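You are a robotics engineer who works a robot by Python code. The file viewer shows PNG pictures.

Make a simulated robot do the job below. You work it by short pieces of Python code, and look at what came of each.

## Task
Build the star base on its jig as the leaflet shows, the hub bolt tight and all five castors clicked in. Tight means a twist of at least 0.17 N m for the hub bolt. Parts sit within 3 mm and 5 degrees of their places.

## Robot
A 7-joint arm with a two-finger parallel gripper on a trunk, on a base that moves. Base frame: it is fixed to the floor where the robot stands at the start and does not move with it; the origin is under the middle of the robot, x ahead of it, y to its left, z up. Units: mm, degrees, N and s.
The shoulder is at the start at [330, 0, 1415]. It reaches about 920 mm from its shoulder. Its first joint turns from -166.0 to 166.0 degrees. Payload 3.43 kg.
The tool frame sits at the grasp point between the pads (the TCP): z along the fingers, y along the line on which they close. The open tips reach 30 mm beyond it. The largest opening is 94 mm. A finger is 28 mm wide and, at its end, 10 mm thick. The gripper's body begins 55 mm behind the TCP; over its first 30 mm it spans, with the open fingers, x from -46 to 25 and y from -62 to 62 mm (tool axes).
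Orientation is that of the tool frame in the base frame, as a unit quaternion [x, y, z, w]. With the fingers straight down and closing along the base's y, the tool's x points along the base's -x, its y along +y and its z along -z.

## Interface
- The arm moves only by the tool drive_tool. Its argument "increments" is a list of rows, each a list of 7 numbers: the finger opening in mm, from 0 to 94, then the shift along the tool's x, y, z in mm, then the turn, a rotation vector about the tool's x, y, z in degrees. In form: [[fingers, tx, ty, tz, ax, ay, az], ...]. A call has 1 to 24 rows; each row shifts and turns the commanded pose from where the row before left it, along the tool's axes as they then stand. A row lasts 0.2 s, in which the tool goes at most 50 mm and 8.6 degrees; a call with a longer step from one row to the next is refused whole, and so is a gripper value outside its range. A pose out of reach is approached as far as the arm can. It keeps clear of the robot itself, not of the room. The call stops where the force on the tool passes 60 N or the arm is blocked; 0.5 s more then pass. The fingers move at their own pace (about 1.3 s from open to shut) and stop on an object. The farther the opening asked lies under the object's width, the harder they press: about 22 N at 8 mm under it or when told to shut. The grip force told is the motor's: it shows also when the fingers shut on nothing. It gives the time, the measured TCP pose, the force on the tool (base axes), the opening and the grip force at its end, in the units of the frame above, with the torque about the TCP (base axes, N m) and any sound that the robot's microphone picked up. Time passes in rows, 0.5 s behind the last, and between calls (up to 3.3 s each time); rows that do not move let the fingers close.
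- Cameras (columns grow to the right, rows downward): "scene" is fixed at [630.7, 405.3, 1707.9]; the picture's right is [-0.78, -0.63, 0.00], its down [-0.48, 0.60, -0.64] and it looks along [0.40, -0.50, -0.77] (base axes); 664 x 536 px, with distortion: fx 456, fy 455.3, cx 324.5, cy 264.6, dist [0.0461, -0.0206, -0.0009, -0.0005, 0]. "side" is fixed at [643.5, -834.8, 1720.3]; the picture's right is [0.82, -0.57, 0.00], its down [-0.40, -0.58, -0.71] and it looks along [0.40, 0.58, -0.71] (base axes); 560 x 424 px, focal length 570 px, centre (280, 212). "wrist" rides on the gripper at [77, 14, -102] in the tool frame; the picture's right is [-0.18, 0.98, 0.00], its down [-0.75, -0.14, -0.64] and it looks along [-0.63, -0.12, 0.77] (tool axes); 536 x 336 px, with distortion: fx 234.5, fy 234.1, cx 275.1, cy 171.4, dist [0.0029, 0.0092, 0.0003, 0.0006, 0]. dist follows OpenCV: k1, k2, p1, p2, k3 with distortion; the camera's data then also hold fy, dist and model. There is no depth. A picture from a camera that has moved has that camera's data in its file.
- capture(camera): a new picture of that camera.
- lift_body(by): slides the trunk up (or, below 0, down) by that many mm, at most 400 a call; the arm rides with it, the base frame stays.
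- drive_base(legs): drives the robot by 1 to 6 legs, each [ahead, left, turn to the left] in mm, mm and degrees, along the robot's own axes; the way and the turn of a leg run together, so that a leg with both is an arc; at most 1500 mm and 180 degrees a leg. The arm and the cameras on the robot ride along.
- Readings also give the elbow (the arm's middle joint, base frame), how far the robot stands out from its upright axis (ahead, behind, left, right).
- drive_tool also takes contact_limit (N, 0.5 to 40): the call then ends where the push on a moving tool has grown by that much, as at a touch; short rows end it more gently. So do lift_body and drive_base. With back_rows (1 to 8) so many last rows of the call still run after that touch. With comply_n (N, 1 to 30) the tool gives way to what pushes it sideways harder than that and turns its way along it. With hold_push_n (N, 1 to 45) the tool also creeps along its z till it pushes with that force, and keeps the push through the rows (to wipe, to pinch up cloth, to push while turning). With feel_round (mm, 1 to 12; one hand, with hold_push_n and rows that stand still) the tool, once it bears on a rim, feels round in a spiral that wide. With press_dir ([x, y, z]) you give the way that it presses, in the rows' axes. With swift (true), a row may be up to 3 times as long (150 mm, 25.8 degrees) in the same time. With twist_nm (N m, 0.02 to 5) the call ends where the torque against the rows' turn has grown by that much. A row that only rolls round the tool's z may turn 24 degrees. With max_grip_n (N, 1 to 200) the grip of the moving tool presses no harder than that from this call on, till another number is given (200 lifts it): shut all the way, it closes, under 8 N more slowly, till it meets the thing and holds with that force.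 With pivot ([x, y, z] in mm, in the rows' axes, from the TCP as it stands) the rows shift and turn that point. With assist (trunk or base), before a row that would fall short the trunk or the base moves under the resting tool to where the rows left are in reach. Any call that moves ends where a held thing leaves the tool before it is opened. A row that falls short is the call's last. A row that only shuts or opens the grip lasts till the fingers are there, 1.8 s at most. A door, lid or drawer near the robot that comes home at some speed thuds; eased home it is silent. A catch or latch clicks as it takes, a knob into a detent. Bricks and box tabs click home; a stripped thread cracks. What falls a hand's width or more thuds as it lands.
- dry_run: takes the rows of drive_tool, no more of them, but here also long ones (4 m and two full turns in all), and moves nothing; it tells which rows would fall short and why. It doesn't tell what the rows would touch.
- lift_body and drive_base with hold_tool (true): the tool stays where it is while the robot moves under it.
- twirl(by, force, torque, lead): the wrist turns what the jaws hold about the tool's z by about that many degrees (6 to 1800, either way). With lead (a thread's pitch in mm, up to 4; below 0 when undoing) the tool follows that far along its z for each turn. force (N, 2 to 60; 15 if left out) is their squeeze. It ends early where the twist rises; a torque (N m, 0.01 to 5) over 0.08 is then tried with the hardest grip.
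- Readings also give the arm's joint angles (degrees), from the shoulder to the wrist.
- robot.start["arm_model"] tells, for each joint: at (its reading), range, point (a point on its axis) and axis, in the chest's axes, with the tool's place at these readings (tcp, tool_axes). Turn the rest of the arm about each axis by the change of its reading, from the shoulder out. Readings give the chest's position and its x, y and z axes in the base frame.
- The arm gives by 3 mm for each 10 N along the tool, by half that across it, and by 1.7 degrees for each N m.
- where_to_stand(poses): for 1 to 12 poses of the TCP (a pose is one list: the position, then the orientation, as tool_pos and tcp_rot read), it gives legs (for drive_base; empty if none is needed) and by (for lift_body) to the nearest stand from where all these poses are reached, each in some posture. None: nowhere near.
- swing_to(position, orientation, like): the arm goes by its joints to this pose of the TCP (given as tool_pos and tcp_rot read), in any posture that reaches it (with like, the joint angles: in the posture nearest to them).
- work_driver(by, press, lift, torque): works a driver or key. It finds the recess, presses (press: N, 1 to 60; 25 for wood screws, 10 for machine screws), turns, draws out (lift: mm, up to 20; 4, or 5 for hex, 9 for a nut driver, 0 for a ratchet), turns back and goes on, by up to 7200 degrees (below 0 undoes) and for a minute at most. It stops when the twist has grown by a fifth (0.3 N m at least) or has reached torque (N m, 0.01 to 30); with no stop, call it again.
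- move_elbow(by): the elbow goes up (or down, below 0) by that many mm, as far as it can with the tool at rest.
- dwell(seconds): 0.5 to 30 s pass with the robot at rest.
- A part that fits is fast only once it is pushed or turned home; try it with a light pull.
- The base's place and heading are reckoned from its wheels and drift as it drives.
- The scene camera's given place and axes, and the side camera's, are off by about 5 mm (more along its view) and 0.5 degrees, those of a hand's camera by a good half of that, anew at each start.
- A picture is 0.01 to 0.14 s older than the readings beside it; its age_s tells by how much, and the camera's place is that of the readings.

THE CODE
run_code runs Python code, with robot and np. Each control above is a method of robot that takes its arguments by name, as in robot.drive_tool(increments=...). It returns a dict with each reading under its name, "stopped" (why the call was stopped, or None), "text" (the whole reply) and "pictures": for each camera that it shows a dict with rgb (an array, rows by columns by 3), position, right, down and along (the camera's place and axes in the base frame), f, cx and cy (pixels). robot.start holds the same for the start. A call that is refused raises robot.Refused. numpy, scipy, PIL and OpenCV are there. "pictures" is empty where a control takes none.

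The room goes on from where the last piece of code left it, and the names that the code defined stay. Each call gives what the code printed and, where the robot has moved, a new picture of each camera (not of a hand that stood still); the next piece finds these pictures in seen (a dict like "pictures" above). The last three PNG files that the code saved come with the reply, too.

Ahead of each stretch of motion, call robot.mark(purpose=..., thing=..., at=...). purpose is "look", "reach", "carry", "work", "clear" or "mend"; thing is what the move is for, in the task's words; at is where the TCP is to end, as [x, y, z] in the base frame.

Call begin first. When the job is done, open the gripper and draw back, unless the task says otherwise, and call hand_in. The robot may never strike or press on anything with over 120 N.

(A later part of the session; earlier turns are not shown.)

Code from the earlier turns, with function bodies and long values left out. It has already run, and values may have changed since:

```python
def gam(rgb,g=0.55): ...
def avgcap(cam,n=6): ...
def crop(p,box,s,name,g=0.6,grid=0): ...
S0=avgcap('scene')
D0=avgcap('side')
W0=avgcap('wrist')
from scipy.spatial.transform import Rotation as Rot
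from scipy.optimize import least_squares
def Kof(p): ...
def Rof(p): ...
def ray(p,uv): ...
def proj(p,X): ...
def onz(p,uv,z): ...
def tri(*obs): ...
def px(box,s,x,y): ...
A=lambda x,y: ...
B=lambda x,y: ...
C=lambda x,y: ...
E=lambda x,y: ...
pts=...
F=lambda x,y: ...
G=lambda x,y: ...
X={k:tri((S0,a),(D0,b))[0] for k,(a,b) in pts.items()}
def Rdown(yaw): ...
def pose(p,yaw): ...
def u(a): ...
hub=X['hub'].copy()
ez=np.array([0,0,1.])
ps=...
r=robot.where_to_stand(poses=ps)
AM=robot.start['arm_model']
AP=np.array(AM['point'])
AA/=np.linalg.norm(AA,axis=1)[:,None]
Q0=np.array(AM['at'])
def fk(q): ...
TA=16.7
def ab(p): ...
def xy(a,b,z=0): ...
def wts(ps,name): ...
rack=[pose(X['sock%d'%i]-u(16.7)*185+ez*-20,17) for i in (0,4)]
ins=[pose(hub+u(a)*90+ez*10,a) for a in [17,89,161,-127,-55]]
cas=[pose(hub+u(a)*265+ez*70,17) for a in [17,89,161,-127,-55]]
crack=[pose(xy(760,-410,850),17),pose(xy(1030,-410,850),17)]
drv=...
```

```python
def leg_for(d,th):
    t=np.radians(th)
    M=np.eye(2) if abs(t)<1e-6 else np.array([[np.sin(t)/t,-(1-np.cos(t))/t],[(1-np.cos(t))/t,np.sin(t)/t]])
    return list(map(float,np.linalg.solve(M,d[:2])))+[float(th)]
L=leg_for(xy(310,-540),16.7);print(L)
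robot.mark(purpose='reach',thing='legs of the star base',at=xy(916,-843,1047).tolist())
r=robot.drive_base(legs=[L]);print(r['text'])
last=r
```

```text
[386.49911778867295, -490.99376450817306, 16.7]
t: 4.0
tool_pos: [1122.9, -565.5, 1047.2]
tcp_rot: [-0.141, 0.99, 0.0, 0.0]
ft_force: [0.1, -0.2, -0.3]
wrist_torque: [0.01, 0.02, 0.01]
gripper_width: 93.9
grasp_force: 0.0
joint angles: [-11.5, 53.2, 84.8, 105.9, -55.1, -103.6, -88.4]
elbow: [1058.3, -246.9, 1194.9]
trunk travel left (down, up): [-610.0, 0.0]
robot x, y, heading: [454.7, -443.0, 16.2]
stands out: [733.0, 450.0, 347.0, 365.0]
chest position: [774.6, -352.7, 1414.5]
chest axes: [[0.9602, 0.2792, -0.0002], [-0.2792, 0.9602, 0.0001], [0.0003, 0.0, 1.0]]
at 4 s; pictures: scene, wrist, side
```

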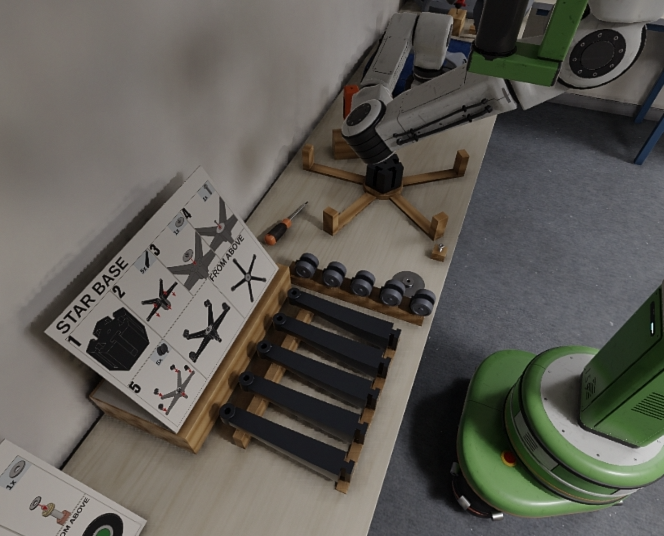

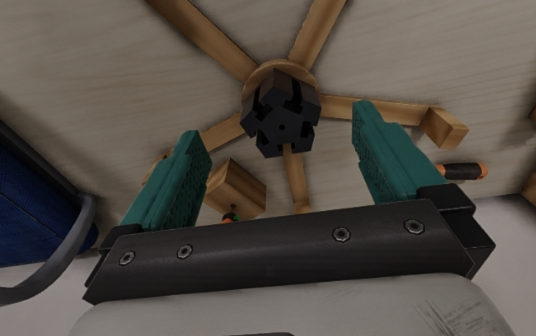

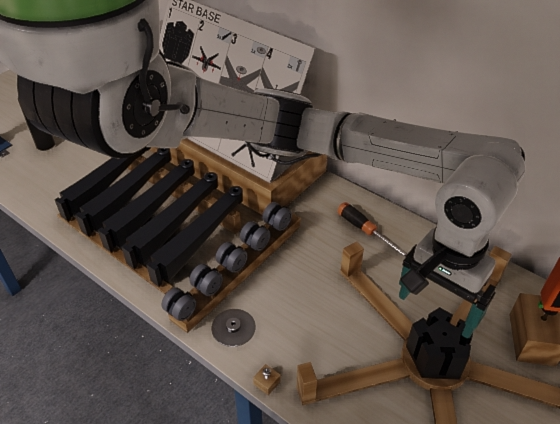

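```python
def snap(n=4,cams=('wrist','side','scene')):
    o={}
    for c in cams: o[c]=avgcap(c,n)
    o['r']={k:v for k,v in last.items() if k!='pictures'}
    return o
V={}
V['hub0']=snap()
rr=robot.capture(camera='wrist'); print(rr['text'], rr.keys())
W1=V['hub0']['wrist']
print({k:v for k,v in W1.items() if k!='rgb'})
np.set_printoptions(precision=4)
for p,r_ in ((W0,robot.start),(W1,last)):
    Rt=Rot.from_quat(r_['tcp_rot']).as_matrix()
    print(Rt.T@(p['position']-np.array(r_['tool_pos'])), Rof(p)@Rt, r_['tcp_rot'])
np.set_printoptions(precision=2)
crop(W1,(225,50,345,170),9,'a.png',g=0.45,grid=10)
crop(W1,(130,0,500,240),3.2,'b.png',g=0.6,grid=20)
crop(V['hub0']['side'],(380,230,520,400),7,'c.png',g=0.55,grid=10)
```

```text
taken dict_keys(['stopped', 'text', 'taken', 'pictures'])
{'position': array([1045.5, -575.8, 1149. ]), 'right': array([-0.1,  1. ,  0. ]), 'down': array([0.76, 0.07, 0.64]), 'along': array([ 0.64,  0.06, -0.77]), 'f': 234.5, 'cx': 275.1, 'cy': 171.4, 'fy': 234.1, 'dist': array([0.  , 0.01, 0.  , 0.  , 0.  ]), 'model': 'radial', 'age_s': 0.024}
[  78.5   13.9 -101.8] [[-0.1834  0.983  -0.001 ]
 [-0.7544 -0.1414 -0.641 ]
 [-0.6302 -0.1168  0.7676]] [0.0, 1.0, 0.0, 0.0]
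[  77.198    11.7185 -101.8   ] [[-0.1841  0.9829 -0.0004]
 [-0.754  -0.1415 -0.6414]
 [-0.6305 -0.1178  0.7672]] [-0.141, 0.99, 0.0, 0.0]
at 4 s; pictures: a.png, b.png, c.png
```

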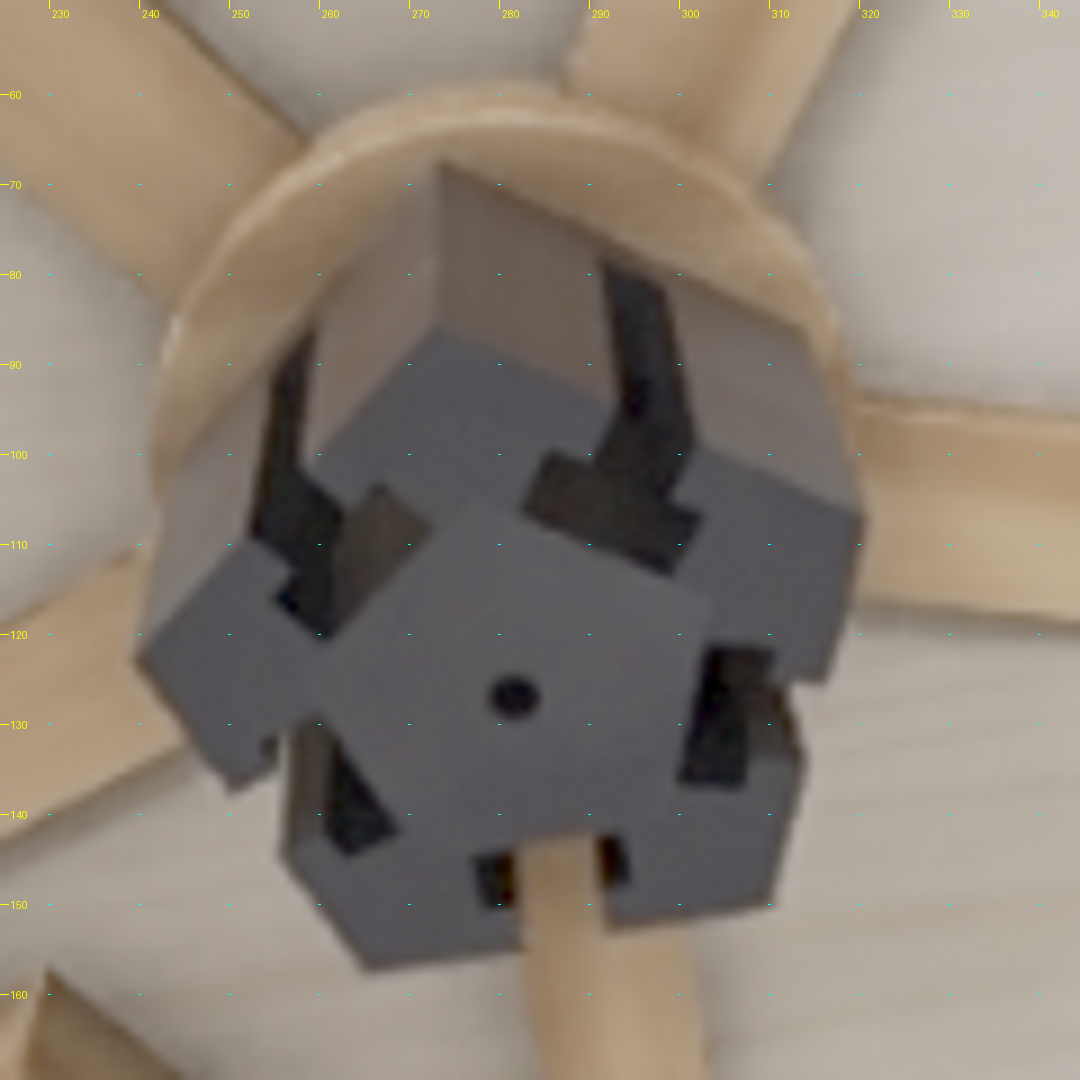

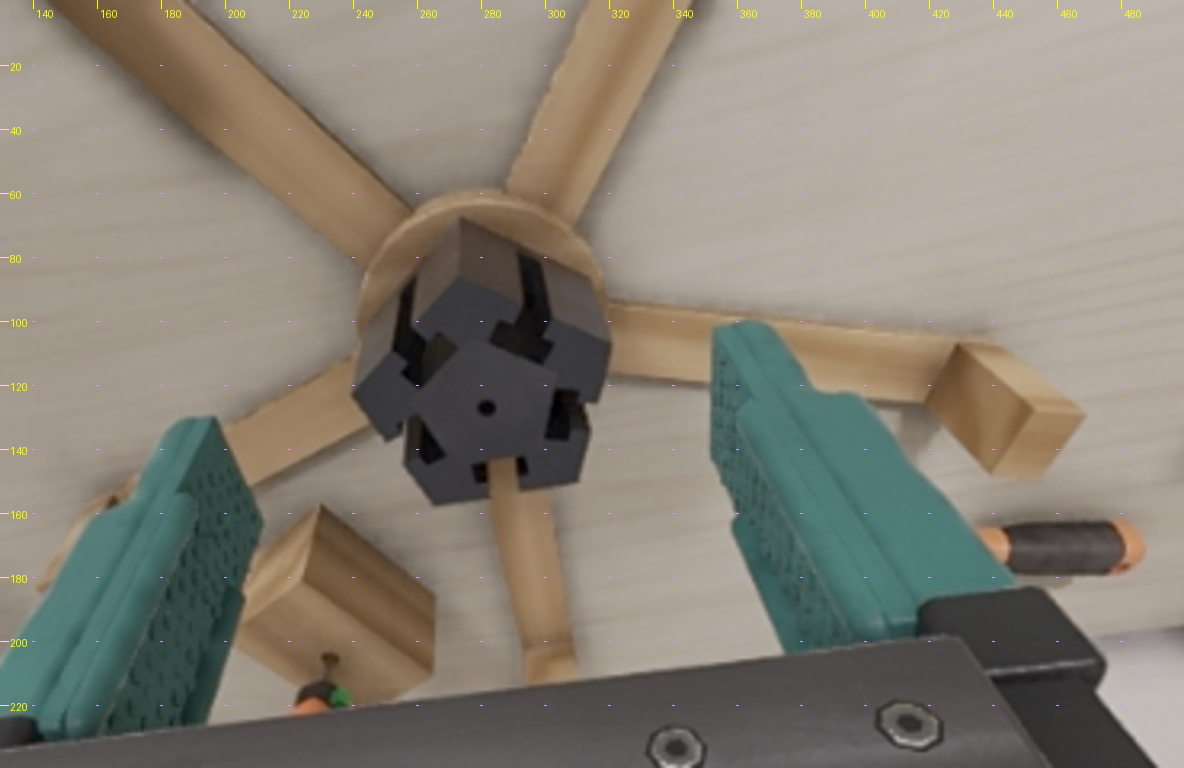

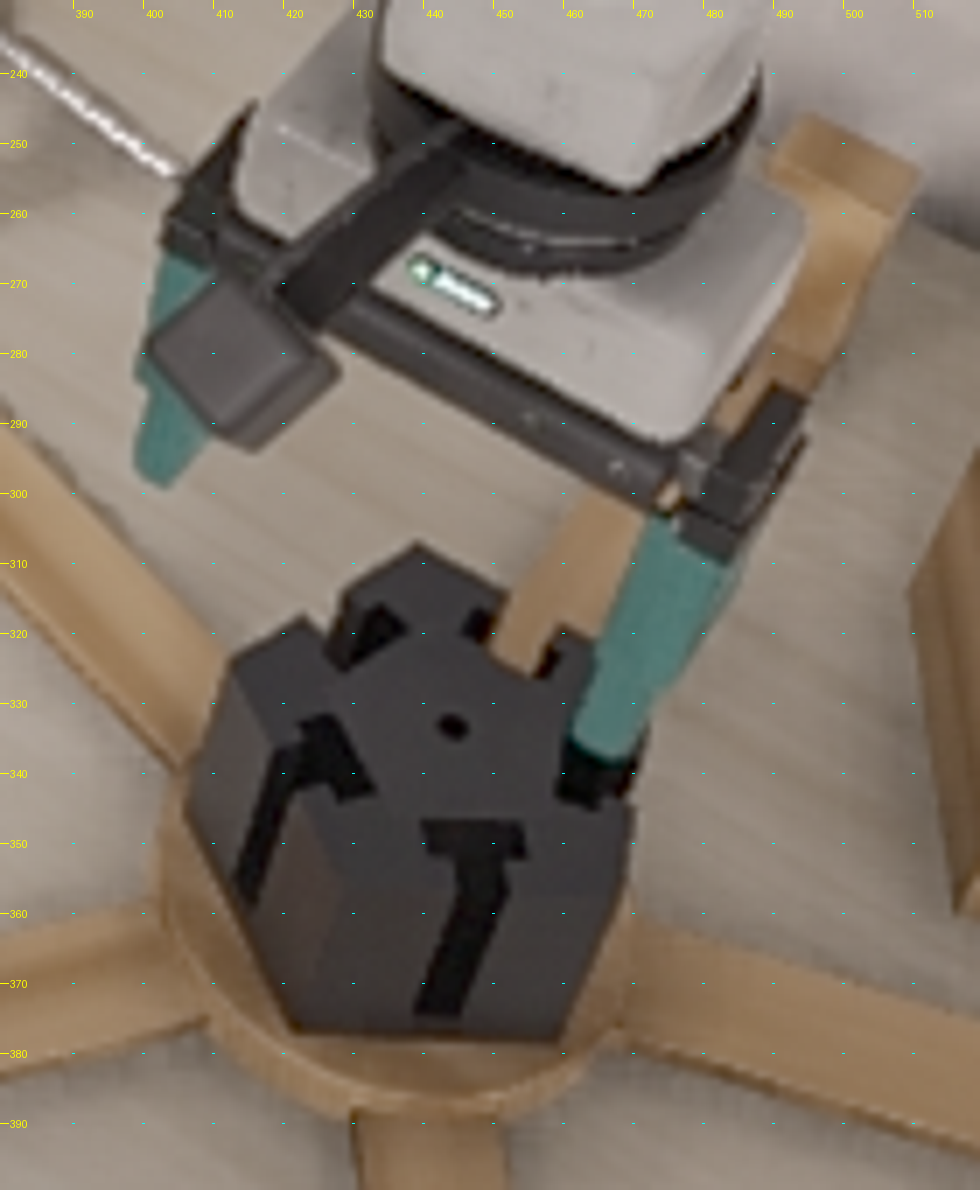

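```python
r=robot.dwell(seconds=0.5);print(r['text']);last=r
print(robot.capture(camera='wrist')['pictures']['wrist']['position'], seen['wrist']['position'])
H=lambda x,y:px((225,50),9,x,y)
# hub corners: (slot k, kind, side) ; slot k direction = th+72k ; side +1 = ccw
def hubpt(h,k,kind,s):
    cx,cy,z,th,Ap,r1,r2,wh,wn=h
    a=th+72*k
    r_,t_={'c':(Ap,Ap*np.tan(np.radians(36))),'i':(r1,wh),'o':(r2,wh),'n':(r2,wn),'m':(Ap,wn),'0':(0,0)}[kind]
    return np.array([cx,cy,z])+u(a)*r_+u(a+90)*t_*s
obsH=[((0,'0',1),(514,697)),((0,'c',1),(773,907)),((0,'c',-1),(364,972)),((1,'c',1),(865,515)),((2,'c',1),(436,327)),((3,'c',1),(133,660)),
((0,'i',1),(622,833)),((0,'i',-1),(473,856)),((0,'o',1),(629,887)),((0,'o',-1),(481,910)),((0,'m',1),(607,934)),((0,'m',-1),(526,949)),
((1,'i',1),(706,646)),((1,'i',-1),(677,784)),((1,'o',1),(776,648)),((1,'o',-1),(745,789)),((1,'m',1),(826,685)),((1,'m',-1),(808,757)),
((2,'i',1),(520,514)),((2,'i',-1),(673,577)),((2,'o',1),(550,449)),((2,'o',-1),(705,515)),((2,'m',-1),(697,441)),((2,'m',1),(617,403)),
((3,'i',1),(325,642)),((3,'i',-1),(434,526)),((3,'o',1),(273,599)),((3,'o',-1),(381,483)),((3,'m',1),(248,534)),((3,'m',-1),(303,472)),
((4,'i',1),(399,833)),((4,'o',1),(345,860)),((4,'m',-1),(231,794)),((4,'m',1),(279,857))]
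def fithub(p,obs,z):
    f=lambda v:np.concatenate([proj(p,hubpt([v[0],v[1],z,*v[2:]],*k))[0]-uv for k,uv in obs])
    s=least_squares(f,[1178,-547,17,45,25,35,12,6]);return s.x,np.sqrt(np.mean(s.fun**2))
oH=[(k,H(*q)) for k,q in obsH]
for z in (875,880,885): print(z,fithub(W1,oH,z))
```

```text
t: 4.5
tool_pos: [1122.4, -565.3, 1047.3]
tcp_rot: [-0.141, 0.99, 0.0, 0.0]
ft_force: [-0.7, -0.6, 0.8]
mean force: [0.1, -0.15, -0.41]
wrist_torque: [0.03, 0.01, -0.01]
gripper_width: 93.9
grasp_force: 0.1
joint angles: [-11.5, 53.2, 84.8, 105.9, -55.1, -103.6, -88.4]
elbow: [1058.3, -246.9, 1194.9]
trunk travel left (down, up): [-610.0, 0.0]
robot x, y, heading: [454.4, -442.7, 16.2]
stands out: [733.0, 450.0, 347.0, 365.0]
chest position: [774.1, -352.4, 1414.5]
chest axes: [[0.9603, 0.2791, -0.0002], [-0.2791, 0.9603, 0.0], [0.0002, 0.0, 1.0]]
[1045.  -575.5 1149.1] [1045.5 -575.8 1149. ]
875 (array([1196.69, -552.21,   17.39,   44.88,   26.25,   36.19,   11.73,    6.24]), np.float64(0.21691055681678467))
880 (array([1193.93, -552.64,   17.39,   44.06,   25.77,   35.53,   11.51,    6.13]), np.float64(0.21691055681678784))
885 (array([1191.17, -553.07,   17.39,   43.24,   25.29,   34.87,   11.3 ,    6.02]), np.float64(0.21691055681679264))
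at 5 s; pictures: scene, wrist, side
```

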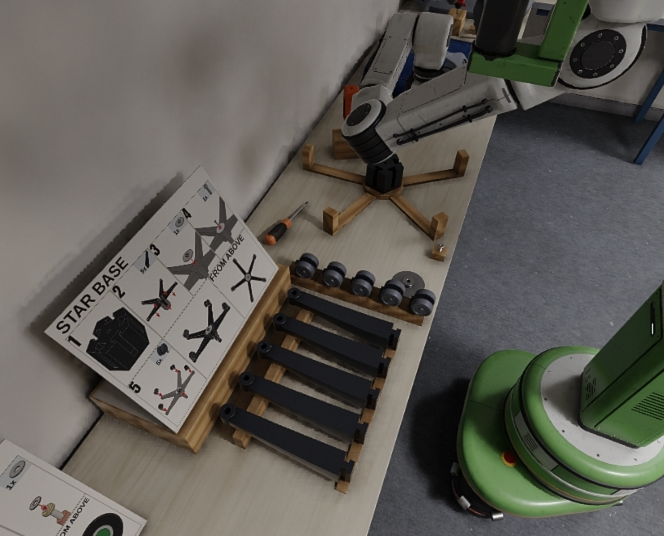

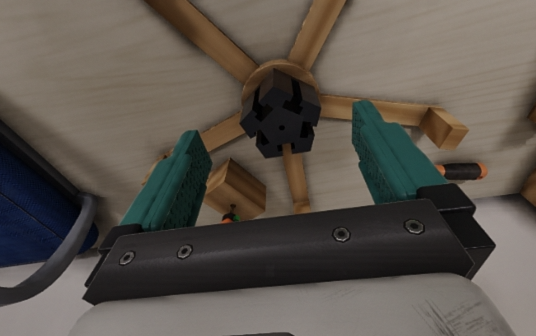

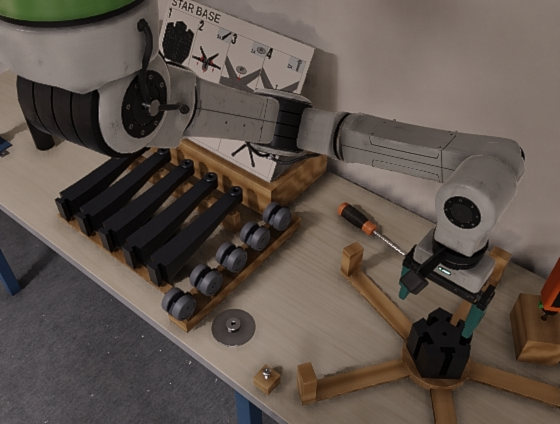

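```python
V['hub0']=snap(); W1=V['hub0']['wrist']
class St: pass
st=St(); st.p=np.array([1122.8,-566.2,1047.1]); st.R=Rdown(16.2); st.g=94
def yawof(R): 
    v=R.apply([-1,0,0]); return np.degrees(np.arctan2(v[1],v[0]))
st.yaw=16.2
LOG=[]
def rows_from(poses,p0=None,R0=None):
    p=st.p if p0 is None else p0;R=st.R if R0 is None else R0;rows=[]
    for q,Rq,g in poses:
        d=R.inv().apply(q-p);rv=(R.inv()*Rq).as_rotvec(degrees=True)
        rows.append([float(g),*map(float,d),*map(float,rv)]);p,R=q,Rq
    return rows
def brief(r):
    R=Rot.from_quat(r['tcp_rot'])
    print('t',r['t'],'stop',r['stopped'],'| pos',r['tool_pos'],'cmd',st.p,'yaw %.2f'%yawof(R),'zax',R.apply([0,0,57.3])[:2],'| F',r.get('mean force',r['ft_force']),'T',r['wrist_torque'],'| w',r['gripper_width'],r['grasp_force'],'| q',r['joint angles'],'elb',r['elbow'],'ch',r['chest position'])
    known=('t:','tool_pos','tcp_rot','ft_force','mean force','wrist_torque','gripper_width','grasp_force','joint angles','elbow','trunk travel','robot x','stands out','chest')
    for l in r['text'].split('\n'):
        if not l.startswith(known): print('   >>',l)
def run(poses,**kw):
    global last
    r=None
    for i in range(0,len(poses),24):
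        ch=poses[i:i+24]
        r=robot.drive_tool(increments=rows_from(ch),**kw);last=r
        st.p,st.R,st.g=ch[-1][0].copy(),ch[-1][1],ch[-1][2]
        if r['stopped'] or any(k in kw for k in('hold_push_n','comply_n')):
            st.p=np.array(r['tool_pos'],float)
        LOG.append((st.p.copy(),st.R,{k:v for k,v in r.items() if k!='pictures'}))
        brief(r)
        if r['stopped']: break
    return r
def plan(wps,v=45,w=8.2,rad=35,ramp=2.0):
    """wps: list of (pos,yaw,grip); yaw is unwrapped. Corner-rounded path, eased ends."""
    W=np.array([[*st.p,st.yaw,st.g]]+[[*p,y,g] for p,y,g in wps],float)
    pts=[W[0]]
    for i in range(1,len(W)-1):
        l0=np.linalg.norm((W[i]-W[i-1])[:3]);l1=np.linalg.norm((W[i+1]-W[i])[:3])
        a=W[i]+(W[i-1]-W[i])*min(.5,rad/max(l0,1e-6));b=W[i]+(W[i+1]-W[i])*min(.5,rad/max(l1,1e-6))
        for t in np.linspace(0,1,9): pts.append((1-t)**2*a+2*t*(1-t)*W[i]+t*t*b)
    pts.append(W[-1]);pts=np.array(pts)
    d=np.diff(pts,axis=0);c=np.maximum(np.linalg.norm(d[:,:3],axis=1)/v,np.abs(d[:,3])/w)+1e-9
    s=np.r_[0,np.cumsum(c)];n=1
    while True:
        k=np.arange(n)+.5;sp=np.minimum(1,np.minimum(k,n-k)/ramp+.1)
        if sp.sum()>=s[-1]:break
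        n+=1
    ss=np.cumsum(sp)/sp.sum()*s[-1]
    Q=np.array([np.interp(ss,s,pts[:,j]) for j in range(5)]).T
    return [(q[:3].copy(),Rdown(q[3]),q[4]) for q in Q]
def go(wps,v=45,w=8.2,rad=35,dry=False,**kw):
    ps=plan(wps,v,w,rad)
    if dry:
        print(len(ps),'rows');pp=ps if len(ps)<=24 else [ps[int(round(i))] for i in np.linspace(0,len(ps)-1,24)]
        print(robot.dry_run(increments=rows_from(pp))['text']);return
    r=run(ps,**kw)
    if not r['stopped']: st.yaw=wps[-1][1]
    return r
tgt=xy(845,-346,930)
go([(xy(860,-450,1000),16.7,70),(tgt,16.7,56)],dry=True,rad=80)
```

```text
14 rows
every row is in reach
at 5 s; pictures: scene, wrist, side
```

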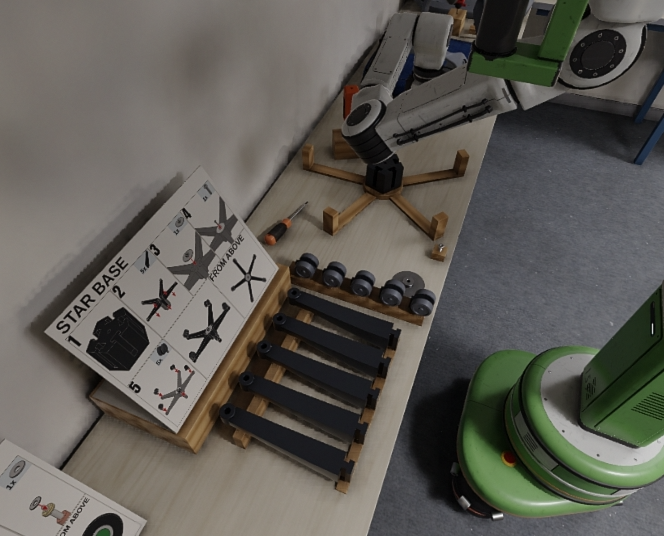

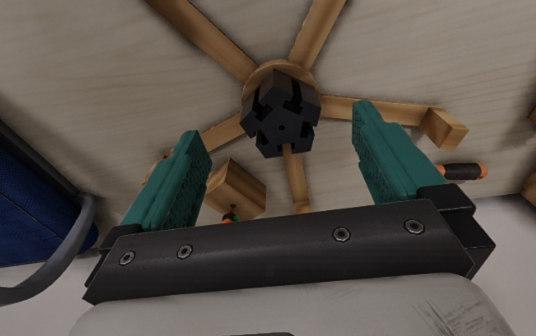

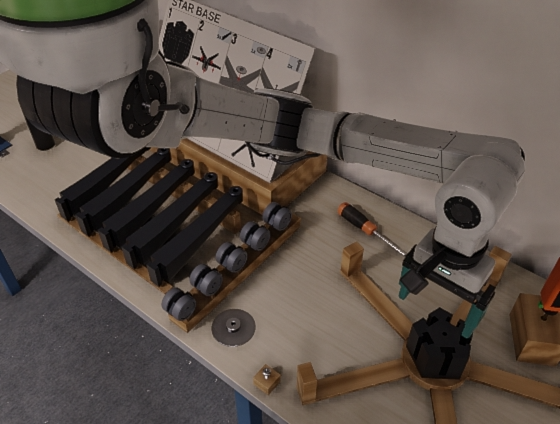

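```python
robot.mark(purpose='reach',thing='first leg',at=xy(845,-346,858).tolist())
r=go([(xy(860,-450,1000),16.7,70),(tgt,16.7,56)],rad=80,v=40)
V['leg0h']=snap();V['leg0h']['cmd']=(st.p.copy(),st.R)
W2=V['leg0h']['wrist']
crop(W2,(100,0,536,240),2.8,'a.png',g=0.5,grid=20)
```

```text
t 8.9 stop None | pos [909.6, -88.3, 930.2] cmd [908.79 -88.59 930.  ] yaw 16.68 zax [-0.11 -0.02] | F [0.4, 0.5, 0.3] T [-0.01, 0.01, -0.03] | w 57.2 0.1 | q [-96.5, 81.7, 132.5, 111.9, -62.4, -55.5, -27.7] elb [659.7, -3.0, 1335.9] ch [773.8, -351.7, 1414.4]
   >> joints allow a turn about the tool's z of: [30.0, -210.0]
at 9 s; pictures: scene, wrist, side, a.png
```

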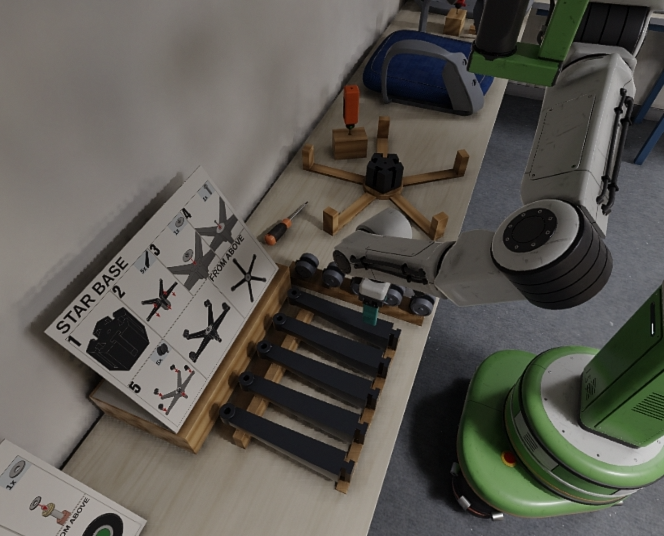

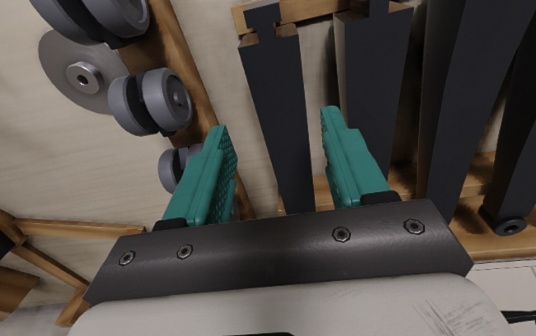

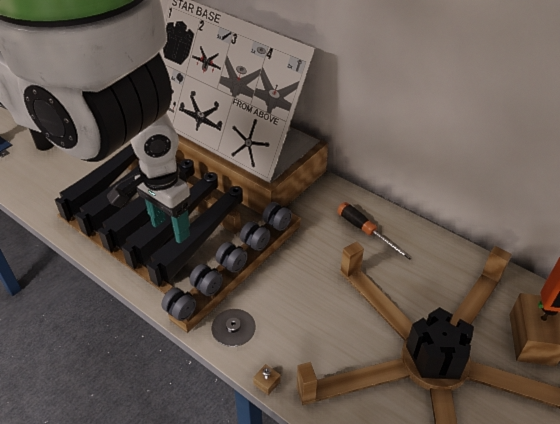

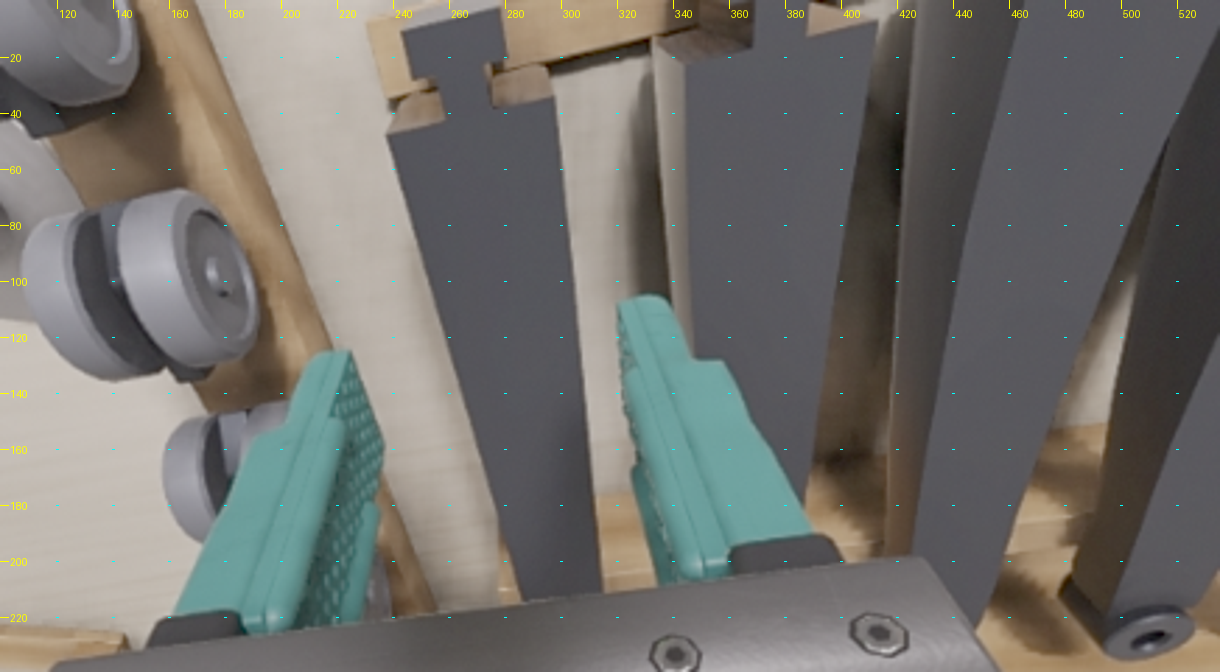

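```python
crop(W2,(225,0,325,70),11,'a.png',g=0.5,grid=10)
crop(V['leg0h']['side'],(120,190,260,340),7,'b.png',g=0.45,grid=10)
crop(V['leg0h']['scene'],(340,265,440,385),9,'c.png',g=0.45,grid=10)
print({k:v for k,v in W2.items() if k!='rgb'}, st.R.inv().apply(W2['position']-st.p))
```

```text
{'position': array([ 830.4,  -97.1, 1031.7]), 'right': array([-0.1 ,  0.99,  0.  ]), 'down': array([0.76, 0.08, 0.64]), 'along': array([ 0.64,  0.07, -0.77]), 'f': 234.5, 'cx': 275.1, 'cy': 171.4, 'fy': 234.1, 'dist': array([0.  , 0.01, 0.  , 0.  , 0.  ]), 'model': 'radial', 'age_s': 0.046} [  77.53   14.37 -101.7 ]
at 9 s; pictures: a.png, b.png, c.png
```

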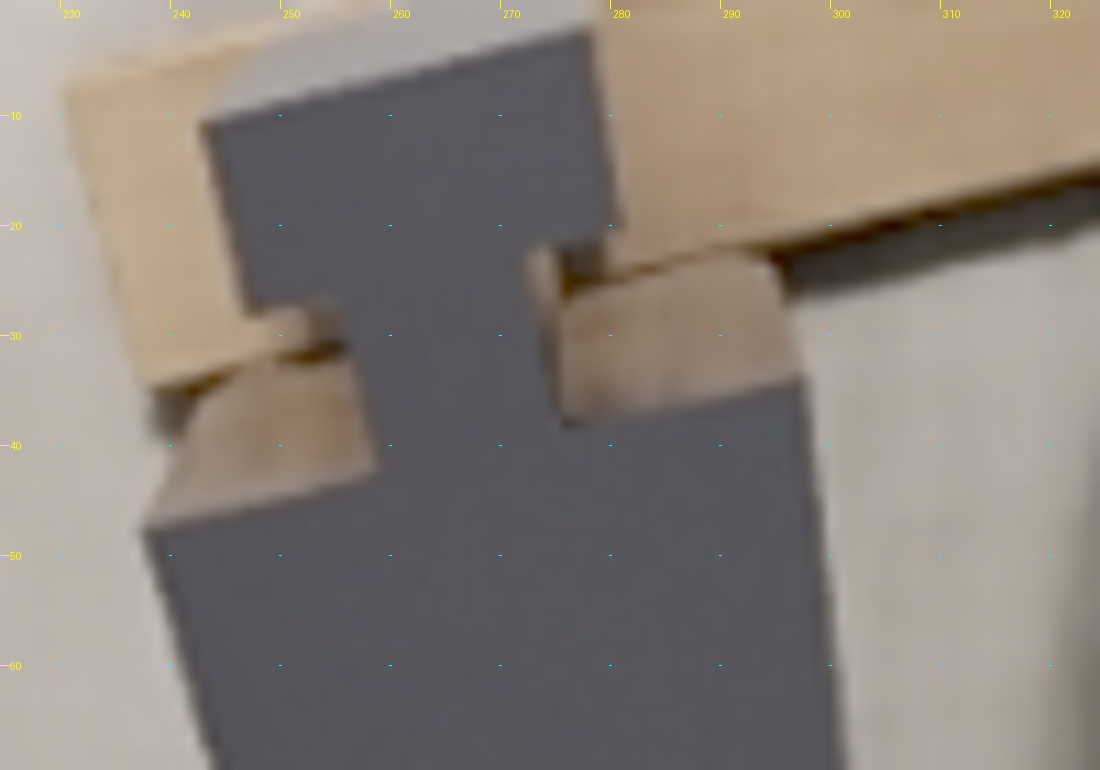

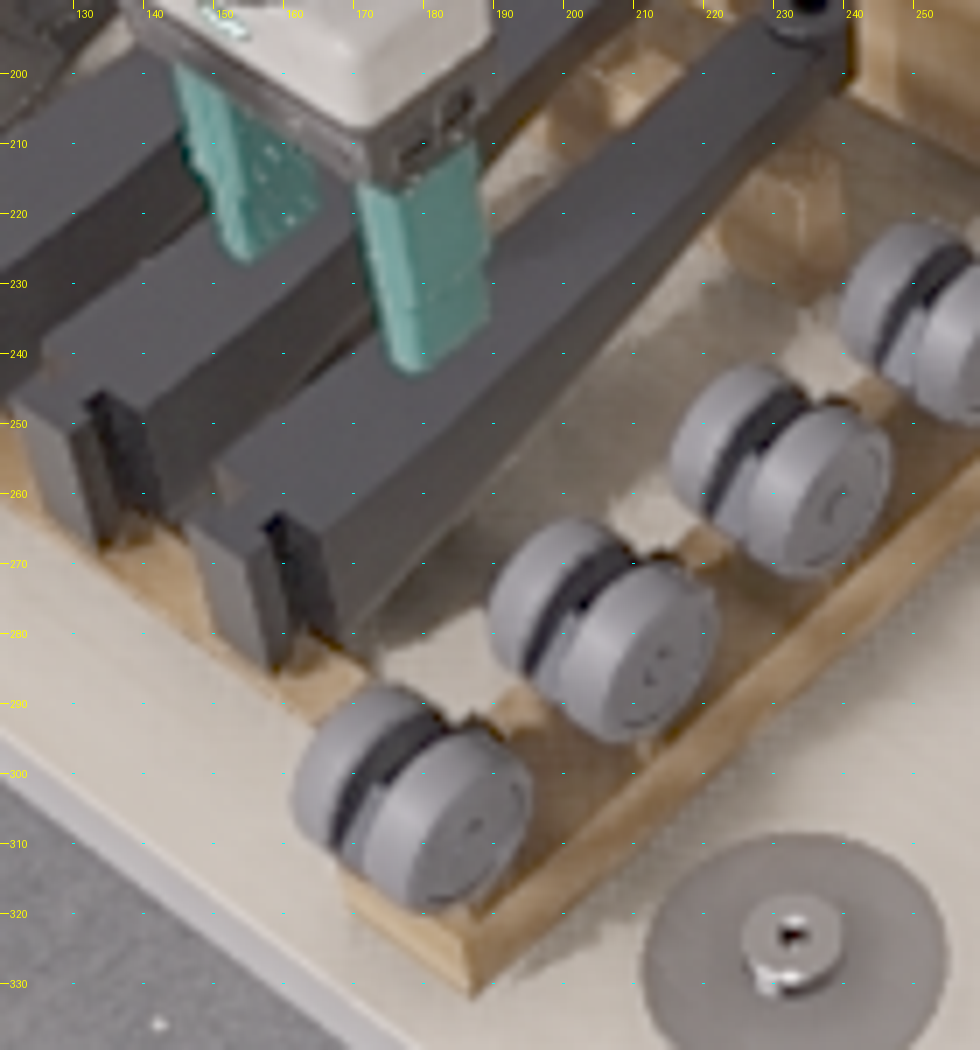

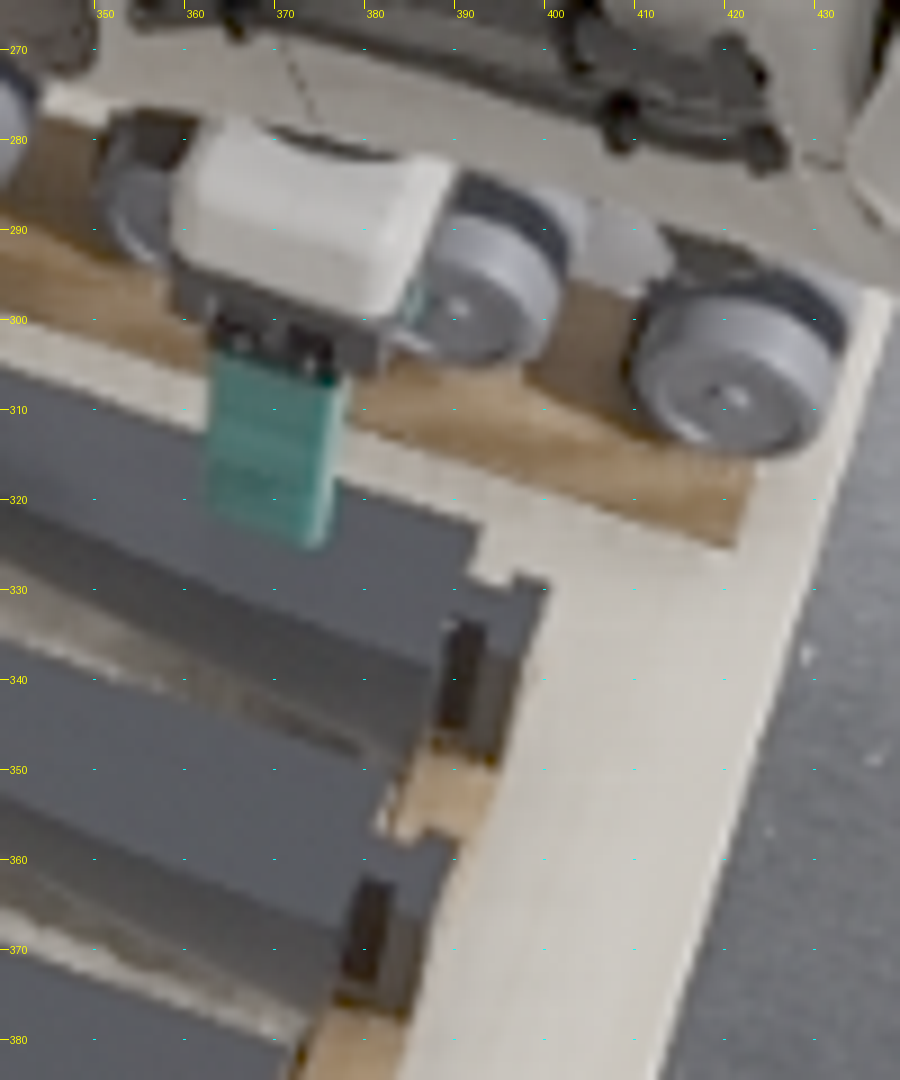

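```python
CR=Rof(dict(right=[-0.1837,0.983,-0.0005],down=[-0.7542,-0.1414,-0.6412],along=[-0.6303,-0.1173,0.7674]));CP=np.array([77.3,14,-101.8])
T=lambda x,y:px((225,0),11,x,y); I2=lambda x,y:px((100,0),2.8,x,y); Sd=lambda x,y:px((120,190),7,x,y); Sc=lambda x,y:px((340,265),9,x,y); I1=lambda x,y:px((130,0),3.2,x,y)
V['hub0']['cmd']=(np.array([1122.8,-566.2,1047.1]),Rdown(16.2))
def toolpose(v):
    w=v['wrist'];Rt=Rof(w).T@CR
    p1=np.array(w['position'])-Rt@CP;p2=np.array(v['r']['tool_pos'])
    return (p1+p2)/2,Rt
def wcam(p,Rt,m,d=np.zeros(3)):
    c=dict(W0);c.pop('rgb');Rc=(Rt@Rot.from_rotvec(m[:3],degrees=True).as_matrix()@CR.T).T
    c.update(position=p+d+Rt@(CP+m[3:6]),right=Rc[0],down=Rc[1],along=Rc[2]);return c
def fcam(p0,m,dr):
    c=dict(p0);c.pop('rgb');Rz=Rot.from_euler('z',dr[2],degrees=True).as_matrix();o=np.array([455,-443,0.])
    Rc=(Rz@Rot.from_rotvec(m[:3],degrees=True).as_matrix()@Rof(p0).T).T
    c.update(position=Rz@(p0['position']+m[3:6]-o)+o+np.array([dr[0],dr[1],0]),right=Rc[0],down=Rc[1],along=Rc[2]);return c
OBS=[]
for k,(a,b) in pts.items():
    if k in('T0a','T0b','leg0sh'):continue
    s=.4 if k[0:4] in('sock','plat','hub','bolt') and k!='boltblk_bot' else .9
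    OBS+=[('scene',k,a,s),('side',k,b,s)]
OBS+=[('hub0','hub',H(514,697),.3),('hub0','drvhole',I1(331,660),.8),('hub0','P5',I1(1037,443),.9),
 ('leg0h','T0a',T(200,122),.3),('leg0h','T0b',T(592,26),.3),('leg0h','sh0a',T(140,530),.3),('leg0h','sh0b',T(806,375),.3),
 ('scene','T0a',Sc(551,583),.5),('scene','sh0a',Sc(479,523),.5),('side','T0a',Sd(237,556),.6),('side','T0b',Sd(186,521),.6),('scene','T0b',Sc(524,657),.6),('side','sh0a',Sd(322,537),.7),
 ('leg0h','sock3',I2(1153,635),.5),('leg0h','plate',np.array([81.5,79.]),.8),
 ('W0','plate',G(476,391),.5),('W0','sock1',G(1177,536),.5),('W0','bolt',G(263,439),.7)]
for k,sc,sd in [((0,'c',1),None,F(674,348)),((0,'c',-1),C(571,466),F(827,435)),((1,'c',1),C(533,535),F(551,427)),((2,'c',1),C(624,573),F(627,570)),((3,'c',1),C(719,540),F(807,575)),((4,'c',-1),C(684,470),None)]:
    pass
HOBS=[('hub0',k,uv,.3) for k,uv in oH]
FOBS=[((14,-28.6,30),I2(350,349)),((-14,-28.6,30),I2(385,446)),((14,28.6,30),I2(615,300)),((14,-47,30),G(60,138)),((-14,-47,30),G(113,256)),((14,47,30),G(603,40)),((-14,47,30),G(603,182))]
c=wcam(np.zeros(3),np.eye(3),np.zeros(6))
for q,uv in FOBS: print(q,proj(c,q)[0]-uv)
h0=[*X['hub'],17.4,44,25.8,35.5,11.5,6.1]
for k in range(5): print(k,(proj(S0,hubpt(h0,k,'c',1))[0]+[1.9,2.3]+.5-[260,60])*5,(proj(D0,hubpt(h0,k,'c',1))[0]+[3.6,-3.6]+.5-[290,230])*4.5)
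crop(W2,(20,0,220,160),5.5,'a.png',g=0.6,grid=10)
crop(D0,(395,295,485,395),11,'b.png',g=0.45,grid=10)
crop(S0,(355,140,415,205),15,'c.png',g=0.45,grid=10)
```

```text
(14, -28.6, 30) [ 1.93 -2.01]
(-14, -28.6, 30) [ 2.04 -1.14]
(14, 28.6, 30) [-0.41 -0.5 ]
(14, -47, 30) [ 1.87 -1.97]
(-14, -47, 30) [ 2.16 -1.15]
(14, 47, 30) [-1.37 -0.29]
(-14, 47, 30) [-2.19 -0.82]
0 [537.71 528.99] [673.78 348.9 ]
1 [628.94 573.78] [554.59 425.94]
2 [717.69 535.2 ] [629.49 567.44]
3 [679.46 469.54] [804.05 572.46]
4 [571.35 465.94] [824.66 433.37]
at 9 s; pictures: a.png, b.png, c.png
```

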